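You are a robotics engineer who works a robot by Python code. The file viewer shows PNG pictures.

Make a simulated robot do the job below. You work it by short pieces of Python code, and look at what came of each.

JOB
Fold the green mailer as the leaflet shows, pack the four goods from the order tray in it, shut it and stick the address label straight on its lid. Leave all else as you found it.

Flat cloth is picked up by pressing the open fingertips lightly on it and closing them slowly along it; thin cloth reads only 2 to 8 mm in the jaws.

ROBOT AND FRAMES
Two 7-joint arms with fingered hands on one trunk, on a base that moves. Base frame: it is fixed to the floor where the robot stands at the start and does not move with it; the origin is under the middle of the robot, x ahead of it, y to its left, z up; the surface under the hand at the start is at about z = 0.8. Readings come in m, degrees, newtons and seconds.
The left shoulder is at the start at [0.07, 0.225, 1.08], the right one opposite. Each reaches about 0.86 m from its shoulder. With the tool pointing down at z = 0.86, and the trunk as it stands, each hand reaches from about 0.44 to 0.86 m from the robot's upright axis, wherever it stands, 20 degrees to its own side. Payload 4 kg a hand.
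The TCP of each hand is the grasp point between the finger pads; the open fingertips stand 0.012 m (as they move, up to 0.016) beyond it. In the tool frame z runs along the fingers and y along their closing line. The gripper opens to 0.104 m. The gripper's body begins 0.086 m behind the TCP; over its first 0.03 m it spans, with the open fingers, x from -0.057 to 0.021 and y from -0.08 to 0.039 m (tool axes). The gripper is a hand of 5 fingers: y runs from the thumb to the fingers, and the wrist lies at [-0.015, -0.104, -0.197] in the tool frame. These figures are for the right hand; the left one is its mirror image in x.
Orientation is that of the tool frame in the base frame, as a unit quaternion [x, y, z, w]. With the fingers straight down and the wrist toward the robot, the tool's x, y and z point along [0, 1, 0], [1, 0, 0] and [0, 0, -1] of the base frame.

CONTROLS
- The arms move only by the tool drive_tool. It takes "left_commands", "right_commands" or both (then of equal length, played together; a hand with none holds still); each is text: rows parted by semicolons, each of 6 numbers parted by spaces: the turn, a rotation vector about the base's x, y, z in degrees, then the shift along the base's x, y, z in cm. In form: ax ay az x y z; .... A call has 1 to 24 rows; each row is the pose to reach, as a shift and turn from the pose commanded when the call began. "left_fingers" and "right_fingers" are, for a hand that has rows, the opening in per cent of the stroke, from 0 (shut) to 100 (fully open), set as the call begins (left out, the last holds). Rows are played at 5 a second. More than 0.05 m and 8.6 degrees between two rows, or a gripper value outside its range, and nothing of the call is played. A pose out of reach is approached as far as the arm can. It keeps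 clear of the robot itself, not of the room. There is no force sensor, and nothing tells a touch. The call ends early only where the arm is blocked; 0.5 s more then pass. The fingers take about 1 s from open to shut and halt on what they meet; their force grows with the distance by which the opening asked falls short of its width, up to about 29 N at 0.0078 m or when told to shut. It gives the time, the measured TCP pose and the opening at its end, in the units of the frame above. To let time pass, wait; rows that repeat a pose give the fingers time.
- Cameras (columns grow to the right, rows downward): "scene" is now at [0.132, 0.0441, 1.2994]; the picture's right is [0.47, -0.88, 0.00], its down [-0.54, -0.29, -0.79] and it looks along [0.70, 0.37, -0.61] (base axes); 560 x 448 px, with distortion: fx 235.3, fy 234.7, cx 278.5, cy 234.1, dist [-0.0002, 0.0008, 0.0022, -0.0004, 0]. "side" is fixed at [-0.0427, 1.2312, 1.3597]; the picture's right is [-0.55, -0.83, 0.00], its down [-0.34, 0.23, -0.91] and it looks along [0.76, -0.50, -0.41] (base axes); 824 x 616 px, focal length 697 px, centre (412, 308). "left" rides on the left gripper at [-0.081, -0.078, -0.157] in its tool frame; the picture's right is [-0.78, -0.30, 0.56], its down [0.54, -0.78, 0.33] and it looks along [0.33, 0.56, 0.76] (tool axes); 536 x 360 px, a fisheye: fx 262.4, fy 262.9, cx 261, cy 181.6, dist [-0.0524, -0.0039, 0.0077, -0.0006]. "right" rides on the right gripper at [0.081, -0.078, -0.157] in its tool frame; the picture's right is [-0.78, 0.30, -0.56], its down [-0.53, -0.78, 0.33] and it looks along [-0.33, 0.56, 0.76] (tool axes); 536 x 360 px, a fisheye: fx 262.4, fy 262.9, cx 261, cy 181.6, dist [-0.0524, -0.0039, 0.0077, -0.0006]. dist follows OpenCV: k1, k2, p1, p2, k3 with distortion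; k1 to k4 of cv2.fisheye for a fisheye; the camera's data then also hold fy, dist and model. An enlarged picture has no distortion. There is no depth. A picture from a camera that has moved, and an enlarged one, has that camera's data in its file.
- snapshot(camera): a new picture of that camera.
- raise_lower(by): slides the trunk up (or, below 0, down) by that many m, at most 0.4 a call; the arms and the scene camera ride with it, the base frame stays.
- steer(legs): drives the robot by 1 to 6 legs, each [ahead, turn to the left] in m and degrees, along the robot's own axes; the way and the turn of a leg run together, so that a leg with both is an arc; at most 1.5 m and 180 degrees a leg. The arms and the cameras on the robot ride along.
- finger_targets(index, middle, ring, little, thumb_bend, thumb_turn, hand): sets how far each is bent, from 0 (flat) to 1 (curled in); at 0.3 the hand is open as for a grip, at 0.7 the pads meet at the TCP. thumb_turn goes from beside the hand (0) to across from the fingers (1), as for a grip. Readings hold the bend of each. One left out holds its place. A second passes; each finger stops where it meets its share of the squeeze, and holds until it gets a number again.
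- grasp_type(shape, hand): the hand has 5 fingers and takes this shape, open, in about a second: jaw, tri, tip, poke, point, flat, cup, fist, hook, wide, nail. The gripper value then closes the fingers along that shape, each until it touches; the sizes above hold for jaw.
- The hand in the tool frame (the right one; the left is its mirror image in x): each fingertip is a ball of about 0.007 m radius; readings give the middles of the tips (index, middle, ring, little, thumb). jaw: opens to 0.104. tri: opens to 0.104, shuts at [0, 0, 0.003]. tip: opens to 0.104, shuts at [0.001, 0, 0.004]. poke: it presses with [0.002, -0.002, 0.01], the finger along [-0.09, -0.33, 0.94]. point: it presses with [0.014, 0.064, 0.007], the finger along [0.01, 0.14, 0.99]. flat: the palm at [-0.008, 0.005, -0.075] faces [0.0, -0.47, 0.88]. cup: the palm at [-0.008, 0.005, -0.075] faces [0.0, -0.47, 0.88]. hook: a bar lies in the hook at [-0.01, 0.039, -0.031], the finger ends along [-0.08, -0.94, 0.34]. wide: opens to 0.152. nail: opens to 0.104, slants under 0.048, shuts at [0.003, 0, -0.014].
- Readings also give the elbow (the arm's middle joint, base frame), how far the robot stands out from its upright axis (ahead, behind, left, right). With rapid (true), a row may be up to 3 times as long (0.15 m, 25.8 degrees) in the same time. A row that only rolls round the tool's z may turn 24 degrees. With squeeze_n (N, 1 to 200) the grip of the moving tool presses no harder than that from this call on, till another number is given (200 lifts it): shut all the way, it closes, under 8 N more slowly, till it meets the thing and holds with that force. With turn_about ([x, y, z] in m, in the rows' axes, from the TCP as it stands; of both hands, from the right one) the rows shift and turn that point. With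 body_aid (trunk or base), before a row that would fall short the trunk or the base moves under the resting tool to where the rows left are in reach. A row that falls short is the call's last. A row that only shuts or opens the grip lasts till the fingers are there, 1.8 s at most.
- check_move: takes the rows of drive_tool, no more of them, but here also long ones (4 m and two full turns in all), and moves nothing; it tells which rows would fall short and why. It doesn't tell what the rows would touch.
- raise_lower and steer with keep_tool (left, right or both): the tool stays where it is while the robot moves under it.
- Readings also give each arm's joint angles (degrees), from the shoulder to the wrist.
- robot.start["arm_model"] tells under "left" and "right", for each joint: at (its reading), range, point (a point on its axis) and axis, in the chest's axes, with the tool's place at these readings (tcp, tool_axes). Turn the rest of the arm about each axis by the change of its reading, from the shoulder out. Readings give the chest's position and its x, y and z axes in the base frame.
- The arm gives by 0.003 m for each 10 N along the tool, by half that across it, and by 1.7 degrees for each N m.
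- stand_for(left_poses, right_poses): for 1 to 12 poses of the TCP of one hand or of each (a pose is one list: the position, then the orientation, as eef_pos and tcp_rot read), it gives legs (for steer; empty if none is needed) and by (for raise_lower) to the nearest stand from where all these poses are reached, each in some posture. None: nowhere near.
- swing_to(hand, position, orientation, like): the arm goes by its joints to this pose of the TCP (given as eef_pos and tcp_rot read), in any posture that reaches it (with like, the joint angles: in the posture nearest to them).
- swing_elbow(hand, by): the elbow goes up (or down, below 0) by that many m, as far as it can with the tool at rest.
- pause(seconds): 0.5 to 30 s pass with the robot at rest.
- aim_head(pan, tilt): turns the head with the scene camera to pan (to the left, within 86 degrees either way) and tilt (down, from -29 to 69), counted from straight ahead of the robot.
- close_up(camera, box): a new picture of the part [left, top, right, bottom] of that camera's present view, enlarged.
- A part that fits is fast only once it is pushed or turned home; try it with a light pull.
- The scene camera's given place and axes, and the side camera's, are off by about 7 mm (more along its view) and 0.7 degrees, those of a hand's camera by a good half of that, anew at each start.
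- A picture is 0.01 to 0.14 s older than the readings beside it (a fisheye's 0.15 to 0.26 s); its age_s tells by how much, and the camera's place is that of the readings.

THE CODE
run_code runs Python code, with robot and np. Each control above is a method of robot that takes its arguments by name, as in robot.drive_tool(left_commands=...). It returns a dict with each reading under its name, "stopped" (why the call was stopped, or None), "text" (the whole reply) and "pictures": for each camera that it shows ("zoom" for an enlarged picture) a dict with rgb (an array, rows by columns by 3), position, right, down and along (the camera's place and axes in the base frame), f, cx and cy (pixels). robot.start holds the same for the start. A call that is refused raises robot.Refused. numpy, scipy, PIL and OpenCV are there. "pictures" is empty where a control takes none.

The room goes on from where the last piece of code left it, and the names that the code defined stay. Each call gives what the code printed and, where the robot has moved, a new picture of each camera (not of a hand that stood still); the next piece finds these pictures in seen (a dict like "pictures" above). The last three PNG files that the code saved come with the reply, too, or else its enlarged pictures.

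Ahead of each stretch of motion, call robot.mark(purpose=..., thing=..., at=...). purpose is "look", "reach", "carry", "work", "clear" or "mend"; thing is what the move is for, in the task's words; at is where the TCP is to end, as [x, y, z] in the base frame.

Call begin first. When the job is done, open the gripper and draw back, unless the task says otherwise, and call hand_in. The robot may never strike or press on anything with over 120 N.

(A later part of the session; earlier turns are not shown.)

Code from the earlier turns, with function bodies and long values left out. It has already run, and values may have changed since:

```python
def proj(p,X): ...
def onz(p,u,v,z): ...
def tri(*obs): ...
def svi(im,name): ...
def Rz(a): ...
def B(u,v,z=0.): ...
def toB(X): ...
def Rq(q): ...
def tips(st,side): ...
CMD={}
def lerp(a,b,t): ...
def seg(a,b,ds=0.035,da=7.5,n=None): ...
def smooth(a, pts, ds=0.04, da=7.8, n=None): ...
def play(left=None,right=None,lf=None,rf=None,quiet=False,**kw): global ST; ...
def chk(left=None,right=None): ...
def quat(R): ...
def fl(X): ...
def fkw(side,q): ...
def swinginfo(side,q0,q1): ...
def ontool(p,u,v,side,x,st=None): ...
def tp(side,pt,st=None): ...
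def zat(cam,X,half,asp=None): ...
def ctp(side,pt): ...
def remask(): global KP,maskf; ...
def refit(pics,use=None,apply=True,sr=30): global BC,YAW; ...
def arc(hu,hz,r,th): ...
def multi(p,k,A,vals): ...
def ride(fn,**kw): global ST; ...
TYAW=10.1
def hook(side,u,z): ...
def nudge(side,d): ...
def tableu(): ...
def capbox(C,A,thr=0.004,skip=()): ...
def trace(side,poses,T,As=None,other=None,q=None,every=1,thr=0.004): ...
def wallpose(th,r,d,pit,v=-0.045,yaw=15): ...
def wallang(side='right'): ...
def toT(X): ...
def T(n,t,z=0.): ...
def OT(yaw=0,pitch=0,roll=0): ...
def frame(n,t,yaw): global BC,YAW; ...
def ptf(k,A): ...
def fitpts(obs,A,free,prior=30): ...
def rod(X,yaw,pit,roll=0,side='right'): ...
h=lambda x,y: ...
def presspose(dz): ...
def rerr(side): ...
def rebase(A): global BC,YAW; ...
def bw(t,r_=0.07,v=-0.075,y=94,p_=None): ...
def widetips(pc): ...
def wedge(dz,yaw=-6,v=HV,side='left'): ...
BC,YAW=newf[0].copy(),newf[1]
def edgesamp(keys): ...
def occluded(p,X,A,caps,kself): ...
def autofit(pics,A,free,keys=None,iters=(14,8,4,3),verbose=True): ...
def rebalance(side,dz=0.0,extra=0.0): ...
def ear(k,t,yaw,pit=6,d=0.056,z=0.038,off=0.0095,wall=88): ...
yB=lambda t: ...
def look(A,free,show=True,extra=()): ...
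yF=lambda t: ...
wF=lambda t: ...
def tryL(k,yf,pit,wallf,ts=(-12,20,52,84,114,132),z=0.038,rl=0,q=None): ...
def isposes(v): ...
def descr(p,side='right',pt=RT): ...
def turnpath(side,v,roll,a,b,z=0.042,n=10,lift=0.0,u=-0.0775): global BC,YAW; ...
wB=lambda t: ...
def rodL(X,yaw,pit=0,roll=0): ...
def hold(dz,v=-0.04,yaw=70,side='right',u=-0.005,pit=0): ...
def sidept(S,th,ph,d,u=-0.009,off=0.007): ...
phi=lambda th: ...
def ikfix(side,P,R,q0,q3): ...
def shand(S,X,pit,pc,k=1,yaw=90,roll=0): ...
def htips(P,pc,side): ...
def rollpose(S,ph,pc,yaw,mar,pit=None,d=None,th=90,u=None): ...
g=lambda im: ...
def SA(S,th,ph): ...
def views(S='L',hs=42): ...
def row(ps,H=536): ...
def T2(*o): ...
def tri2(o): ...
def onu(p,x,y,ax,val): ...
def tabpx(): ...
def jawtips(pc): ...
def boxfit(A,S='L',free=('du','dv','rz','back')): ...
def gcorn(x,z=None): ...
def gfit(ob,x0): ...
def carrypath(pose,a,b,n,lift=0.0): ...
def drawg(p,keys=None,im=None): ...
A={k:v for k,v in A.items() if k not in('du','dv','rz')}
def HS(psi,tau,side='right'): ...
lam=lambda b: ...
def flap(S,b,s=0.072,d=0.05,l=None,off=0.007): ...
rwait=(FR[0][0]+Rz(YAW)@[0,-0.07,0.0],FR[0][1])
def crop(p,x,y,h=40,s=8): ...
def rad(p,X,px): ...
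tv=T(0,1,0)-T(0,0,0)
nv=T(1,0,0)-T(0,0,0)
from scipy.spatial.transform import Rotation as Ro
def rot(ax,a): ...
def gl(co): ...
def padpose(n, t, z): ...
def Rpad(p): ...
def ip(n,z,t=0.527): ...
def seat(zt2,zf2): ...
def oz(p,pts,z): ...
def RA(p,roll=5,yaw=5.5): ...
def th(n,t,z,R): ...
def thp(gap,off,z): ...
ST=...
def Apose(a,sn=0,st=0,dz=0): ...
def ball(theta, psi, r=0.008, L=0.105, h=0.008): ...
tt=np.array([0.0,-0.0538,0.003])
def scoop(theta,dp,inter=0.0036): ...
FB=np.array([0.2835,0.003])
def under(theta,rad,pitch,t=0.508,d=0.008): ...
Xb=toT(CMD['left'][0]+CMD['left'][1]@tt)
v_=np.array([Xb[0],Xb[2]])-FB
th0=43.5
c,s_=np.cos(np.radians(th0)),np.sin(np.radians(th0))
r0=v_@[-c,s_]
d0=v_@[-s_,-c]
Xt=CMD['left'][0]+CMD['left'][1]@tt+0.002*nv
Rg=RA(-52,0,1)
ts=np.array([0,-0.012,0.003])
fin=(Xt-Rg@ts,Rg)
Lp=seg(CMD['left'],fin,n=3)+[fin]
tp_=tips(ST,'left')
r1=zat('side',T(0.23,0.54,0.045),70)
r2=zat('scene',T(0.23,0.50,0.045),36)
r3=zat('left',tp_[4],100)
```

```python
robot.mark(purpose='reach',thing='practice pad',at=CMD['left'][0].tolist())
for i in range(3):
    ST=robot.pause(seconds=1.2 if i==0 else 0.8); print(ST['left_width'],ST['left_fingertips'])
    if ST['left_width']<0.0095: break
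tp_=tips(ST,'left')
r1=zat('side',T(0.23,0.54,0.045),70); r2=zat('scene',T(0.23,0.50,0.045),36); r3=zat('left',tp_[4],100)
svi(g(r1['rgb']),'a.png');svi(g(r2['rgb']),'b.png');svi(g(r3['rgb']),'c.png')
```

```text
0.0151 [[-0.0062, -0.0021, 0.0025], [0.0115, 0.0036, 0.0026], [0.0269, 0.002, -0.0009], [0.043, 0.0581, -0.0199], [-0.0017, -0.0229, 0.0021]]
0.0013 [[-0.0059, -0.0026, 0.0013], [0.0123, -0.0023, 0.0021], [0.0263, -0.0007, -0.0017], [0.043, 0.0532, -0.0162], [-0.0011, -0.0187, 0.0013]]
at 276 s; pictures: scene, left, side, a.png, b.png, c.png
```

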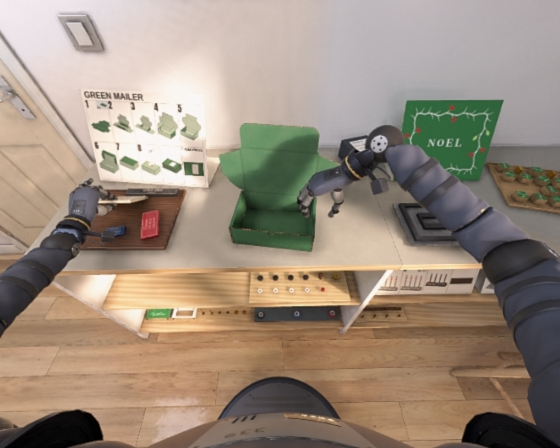

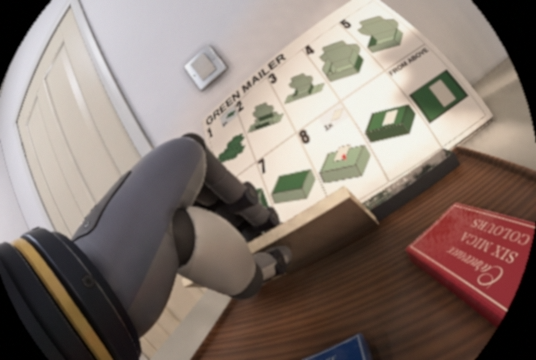

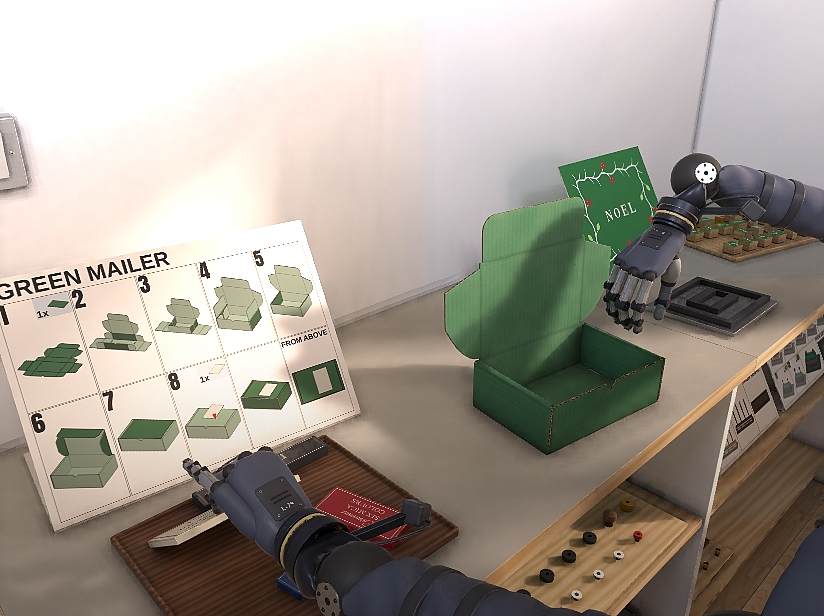

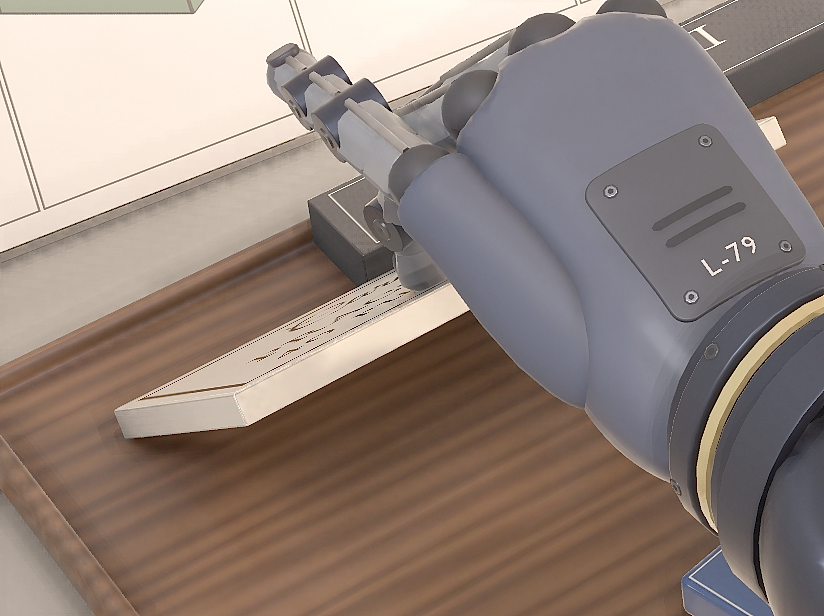

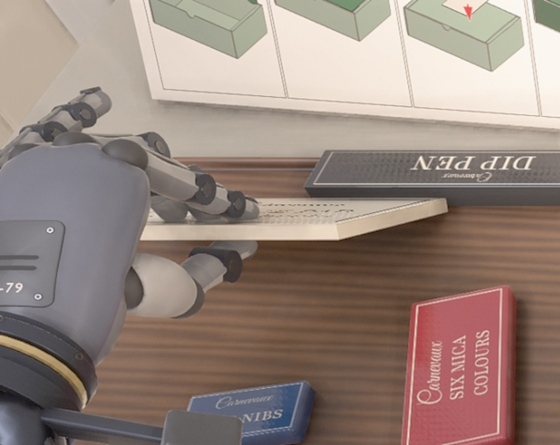

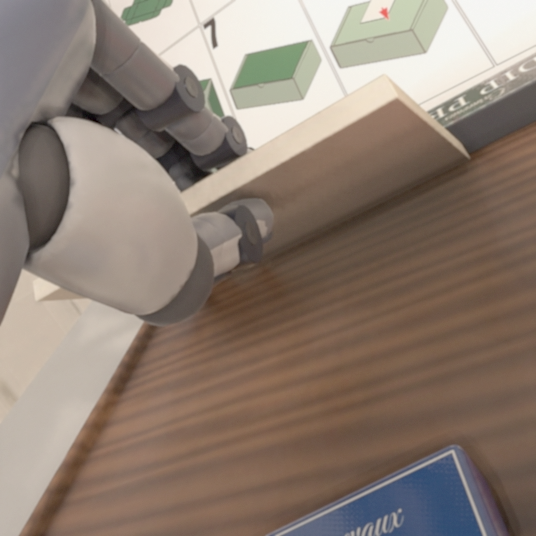

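```python
Pc,Rc=CMD['left']
Lp=[(Pc+[0,0,0.006]-0.002*nv,Rc),(Pc+[0,0,0.02]-0.007*nv,Rc),(Pc+[0,0,0.042]-0.016*nv-0.004*tv,Rc)]
robot.mark(purpose='carry',thing='practice pad',at=Lp[-1][0].tolist())
play(left=Lp)
print(ST['left_fingertips'])
tp_=tips(ST,'left')
r1=zat('side',T(0.225,0.53,0.08),85); r2=zat('scene',T(0.225,0.51,0.08),44); r3=zat('left',tp_[4],150)
svi(g(r1['rgb']),'a.png');svi(g(r2['rgb']),'b.png');svi(g(r3['rgb']),'c.png')
```

```text
left B [-0.0145  0.5098  0.1054] err mm [-0.6 -1.7 -1.3] ang 0.4 w 0.0014 q [ 15  58 -20  75  57   8   3] bend [0.72, 0.72, 0.72, 0.31, 0.58, 1.0]
[[-0.0059, -0.0026, 0.0013], [0.0109, -0.0026, 0.0027], [0.0263, -0.0007, -0.0017], [0.0435, 0.0555, -0.0193], [-0.0011, -0.0187, 0.0013]]
at 277 s; pictures: scene, left, side, a.png, b.png, c.png
```

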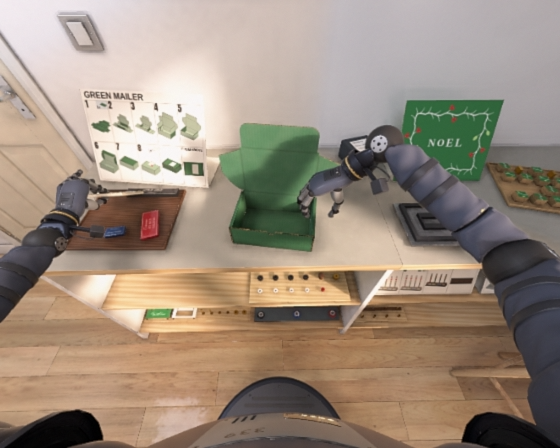

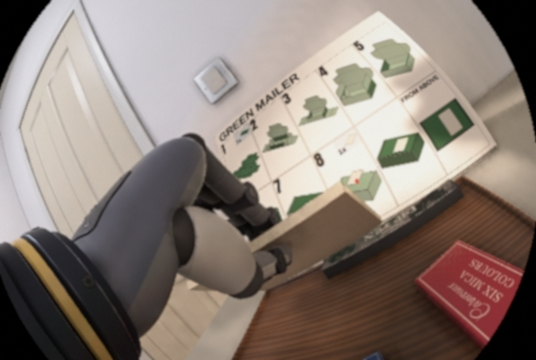

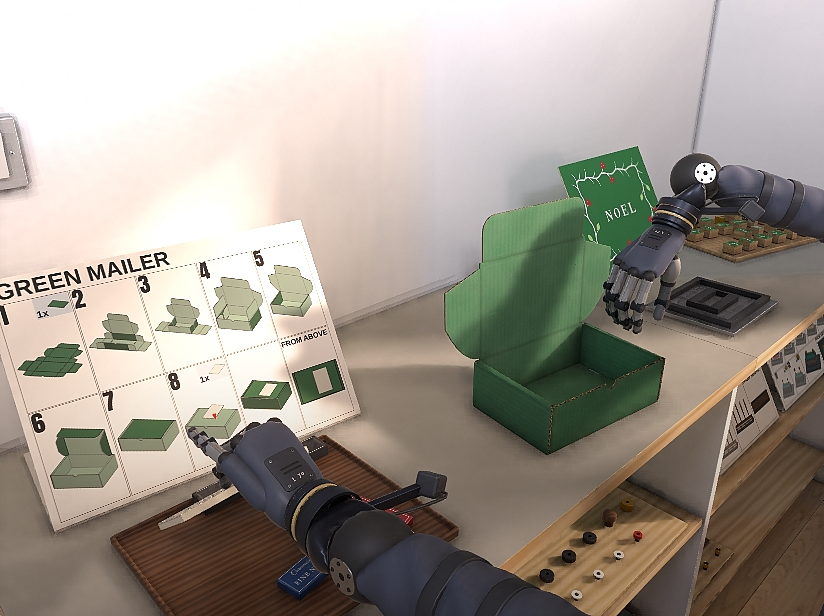

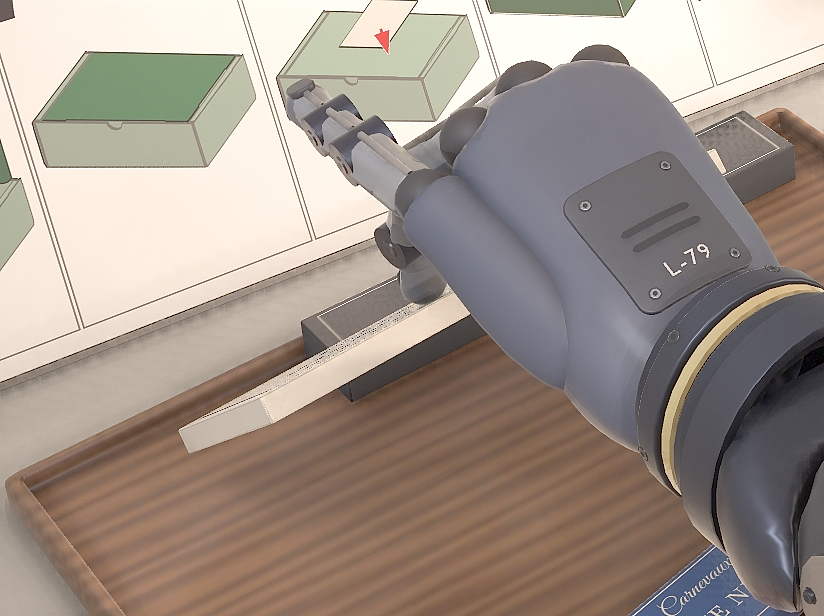

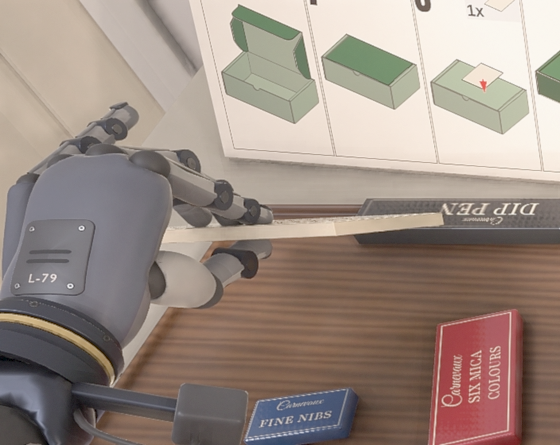

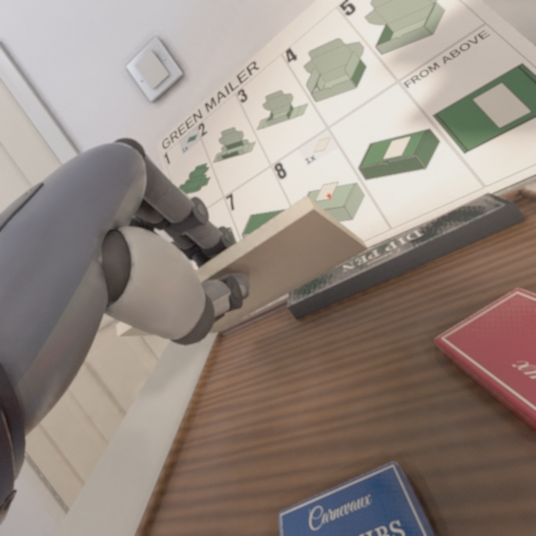

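```python
from scipy.optimize import least_squares
Pl=np.array(ST['left_eef_pos']);Rl=Rq(ST['left_tcp_rot'])
# pad coords: a along width (near->far), b along length (left +), c thickness (top +)
def pc3(k): return np.array([(-1 if k[0]=='N' else 1)*0.0525,(1 if k[1]=='L' else -1)*0.074,(1 if k[2]=='t' else -1)*0.004])
OB=[(r1,'FLt',178,430),(r1,'FLb',190,453),(r1,'NLt',261,398),(r1,'NLb',272,423),(r1,'NRt',715,149),(r2,'NRt',334,222),(r2,'NRb',335,235),(r2,'FRt',441,211),(r2,'FRb',443,224),(r3,'NRt',307,196),(r3,'NRb',314,207),(r3,'FRb',366,247),(r3,'NLb',118,335),(r3,'FLb',216,333)]
M0=np.array([[0,1,0],[0,0,1],[1,0,0.]])  # tool <- pad
def padT(x): return x[:3],Ro.from_rotvec(x[3:]).as_matrix()@M0
def res(x):
    p_,R_=padT(x); return np.concatenate([np.array(proj(p,Pl+Rl@(p_+R_@pc3(k)))).ravel()[:2]-[u_,v_] for p,k,u_,v_ in OB])
s_=least_squares(res,[0.01,-0.01,0.035,0,0,0]); print(s_.x[:3].round(4),np.degrees(s_.x[3:]).round(1),res(s_.x).round(0))
PADp,PADR=padT(s_.x)
for k in ('NLb','NRb','FLb','FRb'): print(k,(PADp+PADR@pc3(k)).round(4),toT(Pl+Rl@(PADp+PADR@pc3(k))).round(4))
print(PADR.T@(np.array(ST['left_fingertips'][4])-PADp),PADR.T@(np.array(ST['left_fingertips'][0])-PADp))
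help(trace); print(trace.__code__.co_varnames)
```

```text
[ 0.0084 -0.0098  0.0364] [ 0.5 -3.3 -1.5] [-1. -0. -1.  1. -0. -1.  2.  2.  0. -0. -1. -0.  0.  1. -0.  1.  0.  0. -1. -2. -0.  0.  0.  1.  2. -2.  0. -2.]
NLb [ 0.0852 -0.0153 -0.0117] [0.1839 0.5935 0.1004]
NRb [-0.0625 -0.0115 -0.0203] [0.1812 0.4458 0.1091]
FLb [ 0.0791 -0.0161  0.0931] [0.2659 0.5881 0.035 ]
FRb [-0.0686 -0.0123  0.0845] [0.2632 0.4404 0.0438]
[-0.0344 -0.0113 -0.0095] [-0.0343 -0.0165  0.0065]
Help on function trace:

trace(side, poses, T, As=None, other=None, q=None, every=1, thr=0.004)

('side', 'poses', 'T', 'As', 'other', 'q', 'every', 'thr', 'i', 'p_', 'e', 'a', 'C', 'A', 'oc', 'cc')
at 277 s; pictures: none, as the robot has not moved
```

```python
ub=B(1,0)-B(0,0); vb=B(0,1)-B(0,0); zb=np.array([0,0,1.])
def padpose(uf,v,zf,theta):
    # far-bottom edge middle at (uf,v,zf), pad leaning by theta (near edge up)
    c,s=np.cos(np.radians(theta)),np.sin(np.radians(theta))
    a_=c*ub-s*zb; n_=s*ub+c*zb
    Rw_=np.column_stack([a_,vb,n_]); Cw=B(uf,v,zf)-0.0525*a_+0.004*n_
    R_=Rw_@PADR.T
    return (Cw-R_@PADp,R_)
print(np.linalg.det(PADR))
c0=CMD['left']
way=[(c0[0]+[0,0,0.035]-0.05*tv-0.02*nv,c0[1]),padpose(0.035,0.30,0.10,40),padpose(0.035,0.12,0.105,43),padpose(0.04,0.02,0.098,47),padpose(0.047,0.0,0.06,50),padpose(0.053,0.0,0.02,51)]
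LC=smooth(c0,way,ds=0.044)+[padpose(0.054,0.0,0.008,51),padpose(0.054,0.0,0.002,51)]
print(len(LC))
for p_ in LC:
    cs=np.array([toB(p_[0]+p_[1]@(PADp+PADR@pc3(k))) for k in ('FLb','FRb','NRb')])
    print(toB(p_[0]).round(3),cs.round(3).tolist())
Tc=np.array(ST['left_fingertips'])*[-1,1,1]
trace('left',LC[6:],Tc,A)
Rw=smooth(CMD['right'],[ (B(-0.03,-0.185,0.132),lerp(CMD['right'],rwait,0.25)[1]),(B(0.0,-0.222,0.138),lerp(CMD['right'],rwait,0.6)[1]),rwait],n=len(LC))
print([toB(p[0]).round(3).tolist() for p in Rw])
trace('right',Rw,widetips(30),A)
chk(left=LC,right=Rw)
```

```text
1.0
16
[-0.021  0.476  0.129] [[0.028, 0.565, 0.059], [0.048, 0.418, 0.067], [-0.034, 0.411, 0.132]]
[-0.025  0.437  0.142] [[0.026, 0.525, 0.073], [0.043, 0.378, 0.079], [-0.038, 0.371, 0.145]]
[-0.025  0.395  0.151] [[0.028, 0.483, 0.082], [0.04, 0.335, 0.087], [-0.041, 0.331, 0.153]]
[-0.025  0.354  0.157] [[0.03, 0.44, 0.089], [0.038, 0.292, 0.092], [-0.043, 0.289, 0.159]]
[-0.024  0.312  0.162] [[0.033, 0.398, 0.095], [0.037, 0.25, 0.096], [-0.044, 0.248, 0.164]]
[-0.024  0.27   0.166] [[0.034, 0.355, 0.099], [0.036, 0.207, 0.099], [-0.044, 0.206, 0.167]]
[-0.023  0.228  0.169] [[0.035, 0.313, 0.101], [0.035, 0.165, 0.101], [-0.044, 0.165, 0.17]]
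[-0.022  0.186  0.172] [[0.035, 0.271, 0.103], [0.035, 0.123, 0.103], [-0.043, 0.123, 0.173]]
[-0.021  0.144  0.173] [[0.035, 0.228, 0.103], [0.035, 0.08, 0.103], [-0.042, 0.08, 0.174]]
[-0.019  0.102  0.174] [[0.036, 0.186, 0.103], [0.036, 0.038, 0.103], [-0.04, 0.038, 0.176]]
[-0.016  0.059  0.173] [[0.038, 0.144, 0.101], [0.038, -0.004, 0.101], [-0.037, -0.004, 0.176]]
[-0.01   0.018  0.167] [[0.04, 0.103, 0.094], [0.04, -0.045, 0.094], [-0.031, -0.045, 0.17]]
[-0.001 -0.007  0.138] [[0.046, 0.077, 0.062], [0.046, -0.071, 0.062], [-0.022, -0.071, 0.142]]
[ 0.008 -0.011  0.097] [[0.053, 0.074, 0.02], [0.053, -0.074, 0.02], [-0.013, -0.074, 0.102]]
[ 0.009 -0.011  0.085] [[0.054, 0.074, 0.008], [0.054, -0.074, 0.008], [-0.012, -0.074, 0.09]]
[ 0.009 -0.011  0.079] [[0.054, 0.074, 0.002], [0.054, -0.074, 0.002], [-0.012, -0.074, 0.084]]
0 [  8  21  -4 117   9 -36  11]   {}
1 [  9  15  -8 119   2 -40  11]   {}
2 [ 10   8 -11 120  -5 -44  11]   {}
3 [ 10   2 -15 120 -12 -47  10]   {}
4 [ 11  -4 -19 118 -19 -49  11]   {}
5 [ 11 -10 -23 114 -25 -50  12]   {}
6 [ 11 -13 -24 108 -30 -48  14]   {}
7 [ 10 -13 -23 102 -31 -43  17]   {}
8 [  9 -13 -22 101 -32 -40  18]   {}
9 [  9 -13 -22 100 -33 -39  18]   {}
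[[-0.033, -0.14, 0.121], [-0.032, -0.155, 0.125], [-0.03, -0.168, 0.128], [-0.027, -0.179, 0.13], [-0.024, -0.189, 0.132], [-0.019, -0.198, 0.134], [-0.014, -0.205, 0.135], [-0.008, -0.211, 0.136], [0.0, -0.216, 0.137], [0.009, -0.22, 0.137], [0.018, -0.223, 0.137], [0.029, -0.226, 0.137], [0.04, -0.228, 0.137], [0.052, -0.23, 0.137], [0.064, -0.231, 0.136], [0.075, -0.233, 0.136]]
0 [ 59  35 -51  84  93 -78 -44]   {}
1 [ 57  37 -48  82  97 -78 -42]   {}
2 [ 55  39 -46  81 101 -77 -40]   {}
3 [ 53  40 -44  79 104 -76 -39]   {}
4 [ 51  41 -42  77 108 -76 -37]   {}
5 [ 50  42 -40  75 111 -75 -35]   {}
6 [ 48  42 -38  73 114 -73 -33]   {}
7 [ 46  42 -37  71 117 -72 -30]   {}
8 [ 45  42 -35  69 119 -70 -27]   {}
9 [ 43  42 -34  67 121 -69 -25]   {}
10 [ 42  41 -33  66 124 -67 -22]   {}
11 [ 41  41 -31  64 125 -64 -18]   {}
12 [ 40  40 -31  63 127 -61 -15]   {}
13 [ 39  40 -30  63 129 -58 -11]   {}
14 [ 38  39 -29  62 130 -55  -7]   {}
15 [ 37  38 -29  62 131 -51  -3]   {}
every row is in reach
left fingertips at the last pose, as now bent (base frame): [[0.592, 0.51, 0.878], [0.592, 0.527, 0.879], [0.59, 0.542, 0.884], [0.622, 0.557, 0.935], [0.579, 0.515, 0.868]]
right fingertips at the last pose, as now bent (base frame): [[0.694, 0.305, 0.944], [0.695, 0.303, 0.928], [0.697, 0.298, 0.911], [0.701, 0.283, 0.898], [0.633, 0.293, 0.939]]
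at 277 s; pictures: scene, side
```

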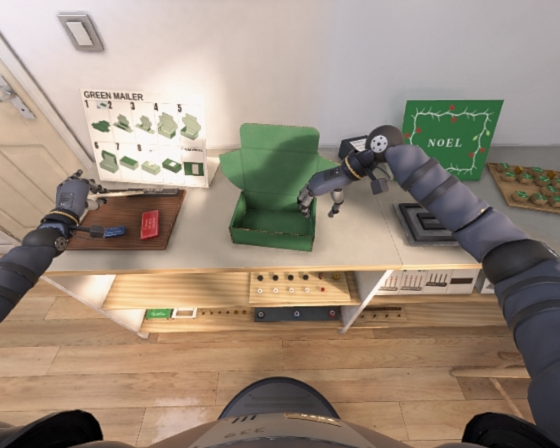

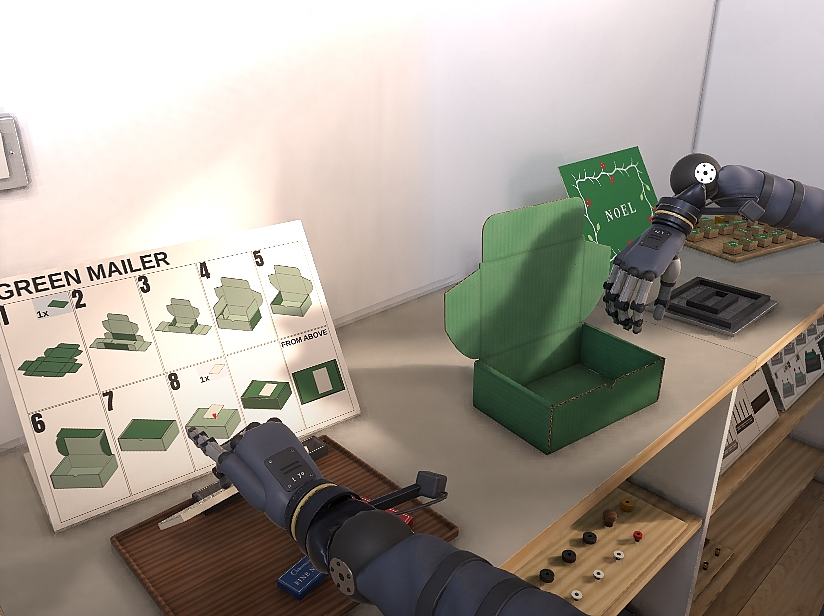

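```python
robot.mark(purpose='carry',thing='practice pad',at=LC[-1][0].tolist())
play(left=LC,right=Rw,rf=30)
print(ST['left_fingertips'])
r1=zat('side',B(0,0,0.06),110); r2=zat('scene',B(0,0,0.05),62)
svi(g(r1['rgb']),'a.png');svi(g(r2['rgb']),'b.png')
```

```text
left B [ 0.0083 -0.0114  0.0812] err mm [-0.3 -0.7  2.1] ang 0.4 w 0.0004 q [ 24  10 -47 100 -32 -55  52] bend [0.72, 0.73, 0.72, 0.45, 0.58, 1.0]
right B [ 0.0739 -0.2323  0.1348] err mm [-1.5  0.9 -1. ] ang 0.2 w 0.0464 q [ 37  38 -29  62 132 -51  -4] bend [0.52, 0.53, 0.52, 0.53, 0.52, 1.0]
[[-0.0065, -0.0013, 0.0022], [0.0103, -0.0028, 0.002], [0.0271, -0.0029, -0.0011], [0.0421, 0.0414, -0.0112], [-0.0011, -0.0187, 0.0013]]
at 282 s; pictures: scene, right, left, side, a.png, b.png
```

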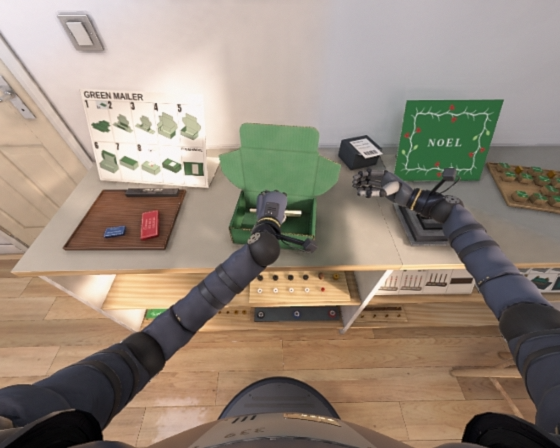

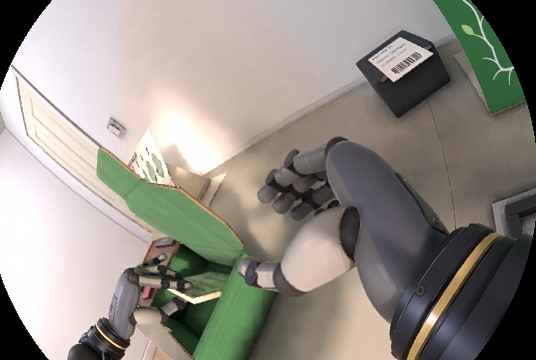

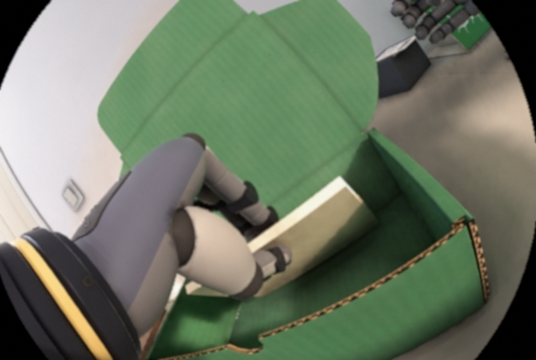

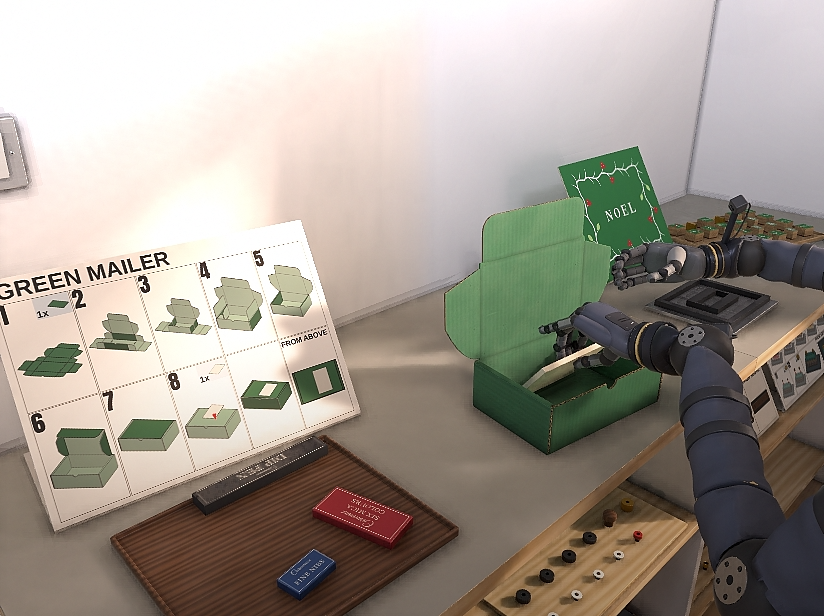

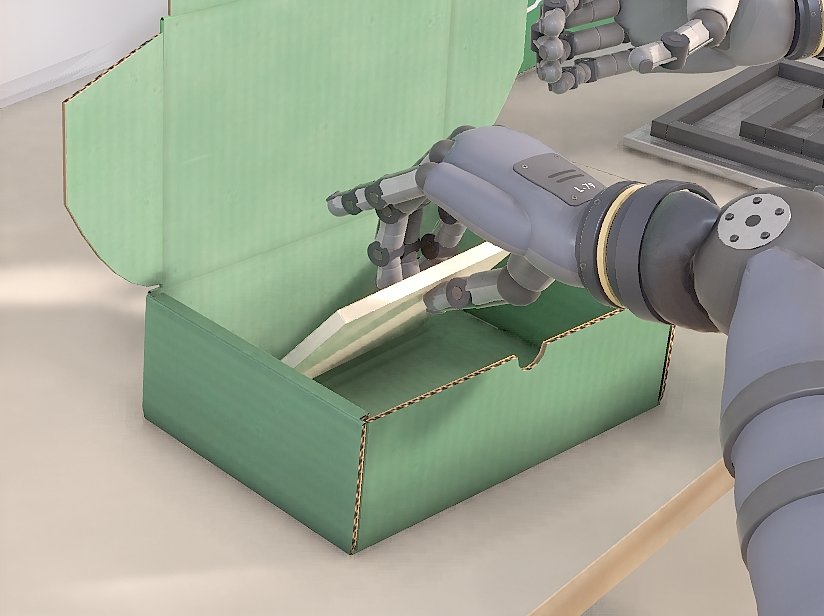

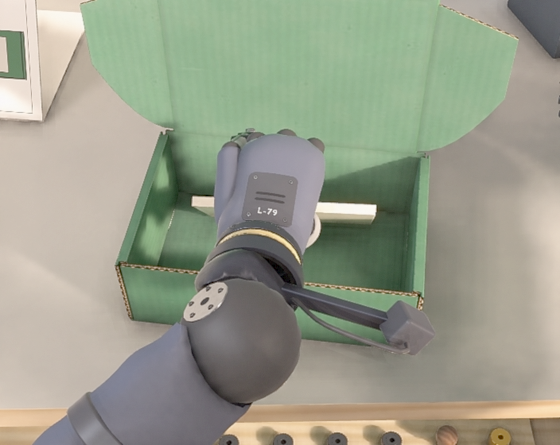

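```python
Pc,Rc=CMD['left']
t25=np.array([0,-0.027,0.0032])
print(toB(Pc+Rc@np.array([-0.001,-0.0187,0.0013])), np.degrees(np.arctan2(Rc[:,2]@ub,-Rc[2,2])))
def lay(u,z,dp,v=-0.0105):
    R_=rot(vb,dp)@Rc
    return (B(u,v,z)-R_@t25,R_)
Lp=[lay(-0.015,0.063,6),lay(-0.025,0.056,14),lay(-0.034,0.050,22),lay(-0.042,0.047,30),lay(-0.0505,0.047,37),lay(-0.051,0.062,38),lay(-0.045,0.095,38,0.0)]
trace('left',Lp,widetips(25),A)
robot.mark(purpose='carry',thing='practice pad',at=Lp[4][0].tolist())
play(left=Lp,lf=25)
r1=zat('side',T(0.19,0.44,0.01),130); r2=zat('scene',T(0.19,0.45,0.01),52); r3=zat('scene',B(0,0,0.03),55)
svi(r1['rgb'],'a.png');svi(r2['rgb'],'b.png');svi(g(r3['rgb']),'c.png')
```

```text
[-0.005  -0.0112  0.0661] 39.54373933721779
0 [ 27   9 -46 101 -24 -62  46]   {}
1 [ 29   8 -45 101 -16 -68  41]   {}
2 [ 31   7 -44  99  -9 -75  38]   {}
3 [ 34   5 -42  97  -2 -81  34]   {}
4 [ 36   3 -41  94   2 -87  32]   {}
5 [ 37   3 -40  94   4 -90  31]   {}
6 [ 41   3 -38  96   6 -94  30]   {}
left B [-0.0188 -0.0015  0.0977] err mm [-0.7 -0.6 -1.2] ang 0.5 w 0.0405 q [ 45   9 -46  96  13 -92  38] bend [0.55, 0.56, 0.56, 0.54, 0.53, 1.0]
at 284 s; pictures: scene, left, side, a.png, b.png, c.png
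```

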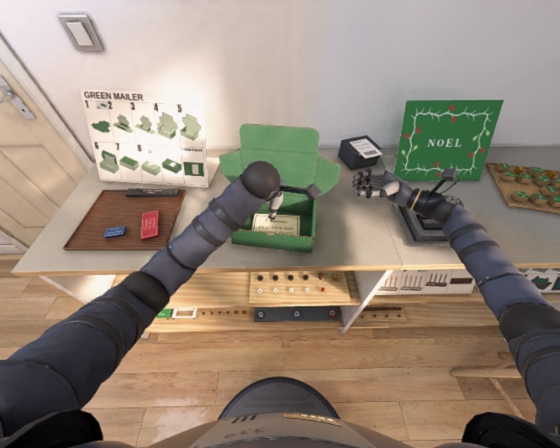

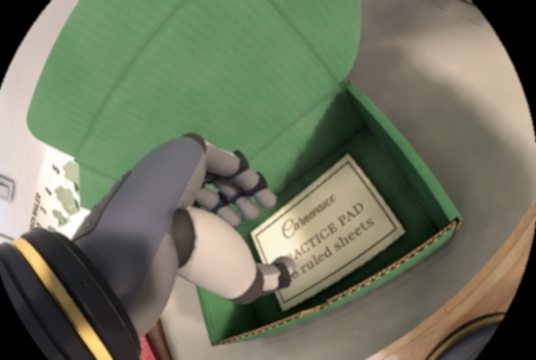

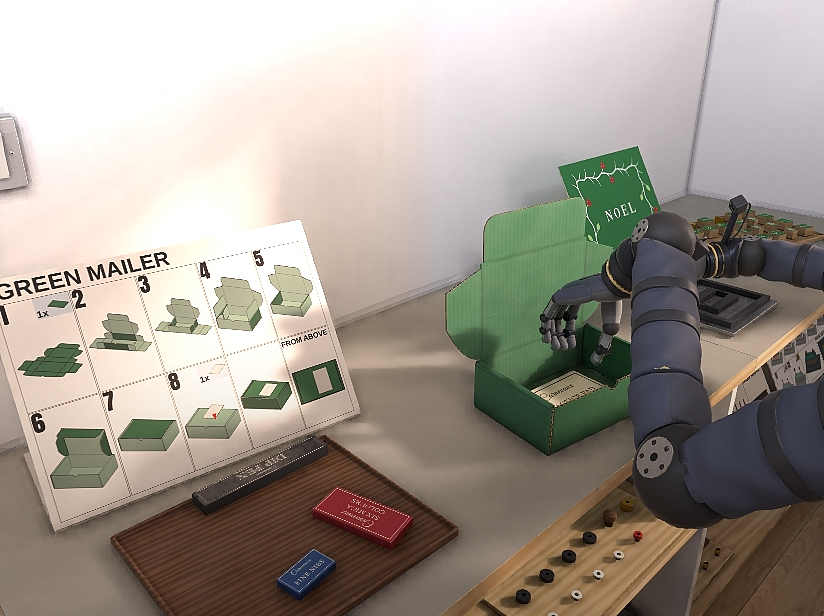

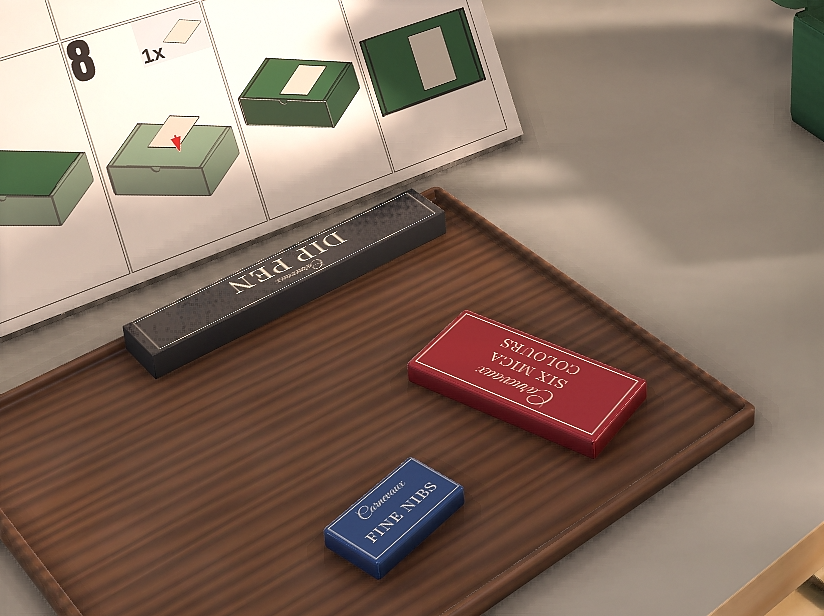

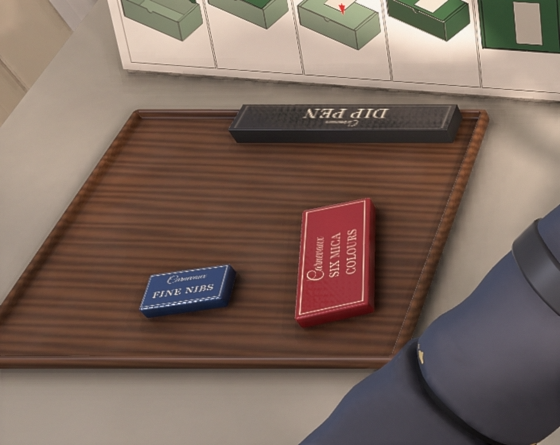

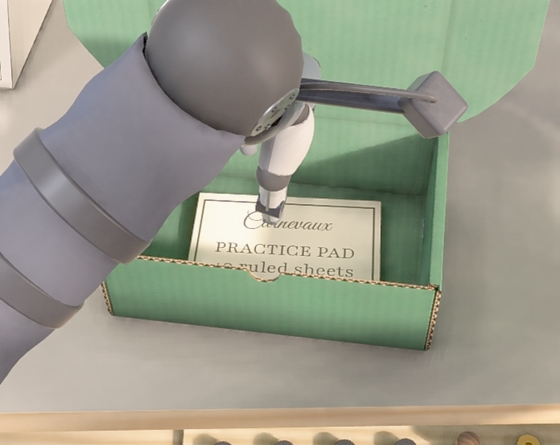

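```python
def rect(P_):
    P_=np.array(P_)[:,:2]; c=P_.mean(0)
    e1=(P_[1]-P_[0]+P_[2]-P_[3])/2; e2=(P_[3]-P_[0]+P_[2]-P_[1])/2
    return c.round(4),np.degrees(np.arctan2(e1[1],e1[0])).round(1),np.linalg.norm(e1).round(4),np.linalg.norm(e2).round(4)
cor=dict(red=[((598,442),(295,319)),((408,364),(302,209)),((466,310),(372,197)),((648,380),(370,307))],
 blue=[((379,561),(139,309)),((324,529),(152,274)),((411,457),(231,264)),((465,488),(222,298))],
 pen=[((152,355),(229,130)),((123,326),(243,105)),((413,188),(457,105)),((445,211),(456,129))])
for k,v in cor.items():
    Xs=[toT(tri((r1,*a_),(r2,*b_))[0]) for a_,b_ in v]; print(k,np.round(Xs,4).tolist(),rect(Xs))
lz=zat('left',B(0,0,0.01),150); svi(g(lz['rgb']),'a.png')
print([toB(onz(r3,u_,v_,0.803+0.008)).round(4) for u_,v_ in [(198,194),(381,201)]])
A2=look(A,('du','dv','rz','back','lid'),show=False); print(A2)
```

```text
red [[0.0931, 0.4055, 0.0156], [0.1993, 0.4362, 0.0156], [0.2139, 0.3879, 0.0133], [0.1071, 0.3581, 0.0132]] (array([0.1533, 0.3969]), np.float64(15.8), np.float64(0.1107), np.float64(0.0499))
blue [[0.1055, 0.5204, 0.0148], [0.1388, 0.5262, 0.0133], [0.1478, 0.4724, 0.0129], [0.1154, 0.4665, 0.013]] (array([0.1269, 0.4964]), np.float64(10.1), np.float64(0.0333), np.float64(0.0547))
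pen [[0.2897, 0.5255, 0.0175], [0.32, 0.5251, 0.0179], [0.3163, 0.345, 0.0181], [0.2915, 0.3415, 0.0132]] (array([0.3044, 0.4343]), np.float64(3.3), np.float64(0.0276), np.float64(0.182))
[array([0.0429, 0.0753, 0.008 ]), array([ 0.0548, -0.074 ,  0.008 ])]
n [54, 68] med 0.35 {'front': 90.0, 'back': 89.5, 'earBR': 90.0, 'earFR': 90.0, 'earBL': 90.0, 'earFL': 90.0, 'lid': -4.3, 'outL': 90.0, 'stripL': 90.0, 'inL': 90.0, 'outR': 90.0, 'stripR': 90.0, 'inR': 90.0, 'du': -2.6, 'dv': 0.9, 'rz': -0.1}
{'front': 90.0, 'back': 89.5, 'earBR': 90.0, 'earFR': 90.0, 'earBL': 90.0, 'earFL': 90.0, 'lid': -4.3, 'outL': 90.0, 'stripL': 90.0, 'inL': 90.0, 'outR': 90.0, 'stripR': 90.0, 'inR': 90.0, 'du': -2.6, 'dv': 0.9, 'rz': -0.1}
at 284 s; pictures: a.png
```

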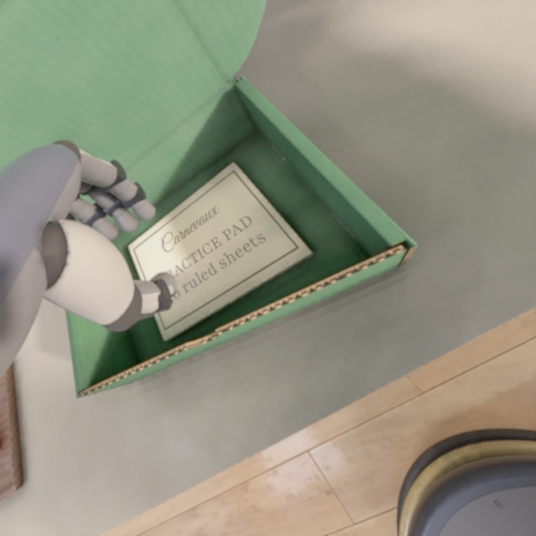

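```python
r_=rebase(A2); 
A={k:v for k,v in A2.items() if k not in ('du','dv','rz')}
print(toT(B(0,0)),YAW-TYAW)
ub=B(1,0)-B(0,0); vb=B(0,1)-B(0,0)
def RG(yaw,p=-0.7): return Rz(yaw)@rot(tv,p)@OT(0,0)
def gpose(n,t,yaw,z=0.0145,sx=-0.003):
    R_=RG(yaw); return (T(n,t,z)+sx*R_[:,0],R_)
gr=gpose(0.1533,0.3969,-74.2)
c0=CMD['left']
way=[(B(-0.02,0.05,0.128),lerp(c0,gr,0.1)[1]),(B(-0.025,0.17,0.125),lerp(c0,gr,0.4)[1]),(gr[0]+[0,0,0.075]-0.07*tv,lerp(c0,gr,0.82)[1]),(gr[0]+[0,0,0.035],gr[1]),(gr[0]+[0,0,0.010],gr[1])]
Lp=smooth(c0,way,ds=0.045)+[gr]
print(len(Lp),[toB(p[0]).round(3).tolist() for p in Lp])
trace('left',Lp,widetips(46),A,every=2)
chk(left=Lp)
```

```text
centre n,t [0.1392 0.0035] yaw -8.7
[0.1392 0.0035 0.    ] -8.7
11 [[-0.019, 0.037, 0.118], [-0.021, 0.079, 0.126], [-0.023, 0.122, 0.126], [-0.025, 0.165, 0.122], [-0.028, 0.208, 0.115], [-0.032, 0.25, 0.106], [-0.036, 0.292, 0.095], [-0.04, 0.333, 0.081], [-0.045, 0.37, 0.06], [-0.048, 0.39, 0.024], [-0.048, 0.39, 0.014]]
0 [ 46  14 -42  99  20 -91  31]   {}
2 [ 44  27 -33 100  39 -85  11]   {}
4 [ 42  35 -26  92  58 -80 -16]   {}
6 [ 44  39 -21  76  73 -83 -46]   {}
8 [ 51  39 -22  51  79 -90 -77]   {}
10 [ 54  36 -23  36  78 -89 -90]   {}
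every row is in reach
left fingertips at the last pose, as now bent (base frame): [[0.529, 0.889, 0.814], [0.544, 0.897, 0.814], [0.559, 0.903, 0.818], [0.575, 0.907, 0.83], [0.511, 0.94, 0.814]]
at 284 s; pictures: scene, side
```

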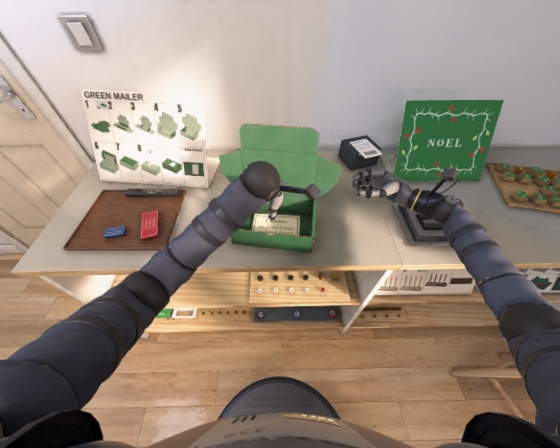

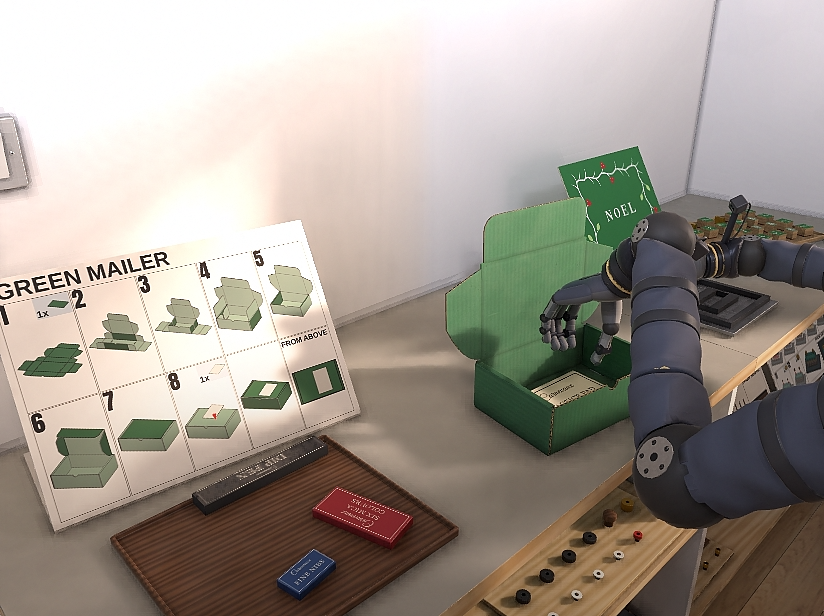

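```python
def down(p,hs): return [(p[0]+[0,0,h_],p[1]) for h_ in hs]
way=[(B(-0.02,0.05,0.128),lerp(c0,gr,0.1)[1]),(B(-0.025,0.17,0.125),lerp(c0,gr,0.42)[1]),(gr[0]+[0,0,0.08]-0.06*tv,lerp(c0,gr,0.86)[1]),(gr[0]+[0,0,0.04],gr[1])]
Lp=smooth(c0,way,ds=0.045)+down(gr,(0.018,0.005,0))
robot.mark(purpose='reach',thing='red box of mica colours',at=gr[0].tolist())
play(left=Lp,lf=45)
print([toT(x).round(4) for x in tips(ST,'left')])
play(left=[gr],lf=0,squeeze_n=12)
print(ST['left_fingertips'],[toT(x).round(4) for x in tips(ST,'left')])
r2=zat('scene',T(0.153,0.397,0.02),30); r3=zat('left',T(0.153,0.397,0.01),110)
svi(row([r2,r3],500),'a.png')
```

```text
left B [-0.0484  0.3898  0.0149] err mm [-0.1  0.   0.4] ang 0.2 w 0.0662 q [ 54  37 -26  36  80 -88 -90] bend [0.44, 0.44, 0.44, 0.44, 0.45, 0.99]
[array([0.1556, 0.355 , 0.0102]), array([0.1724, 0.3588, 0.0114]), array([0.1876, 0.3638, 0.0153]), array([0.2029, 0.3668, 0.0277]), array([0.1384, 0.4375, 0.0116])]
left B [-0.0485  0.3902  0.0153] err mm [-0.2  0.4  0.8] ang 0.1 w 0.0451 q [ 54  37 -26  37  80 -88 -90] bend [0.54, 0.54, 0.55, 0.58, 0.53, 1.0]
[[-0.0063, 0.0284, 0.0048], [0.011, 0.0276, 0.004], [0.0267, 0.0272, 0.0002], [0.0418, 0.0263, -0.0119], [0.0009, -0.033, 0.0031]] [array([0.1519, 0.3674, 0.0108]), array([0.1684, 0.3729, 0.0116]), array([0.1834, 0.3776, 0.0154]), array([0.1976, 0.3827, 0.0275]), array([0.1422, 0.4285, 0.0119])]
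at 289 s; pictures: scene, left, side, a.png
```

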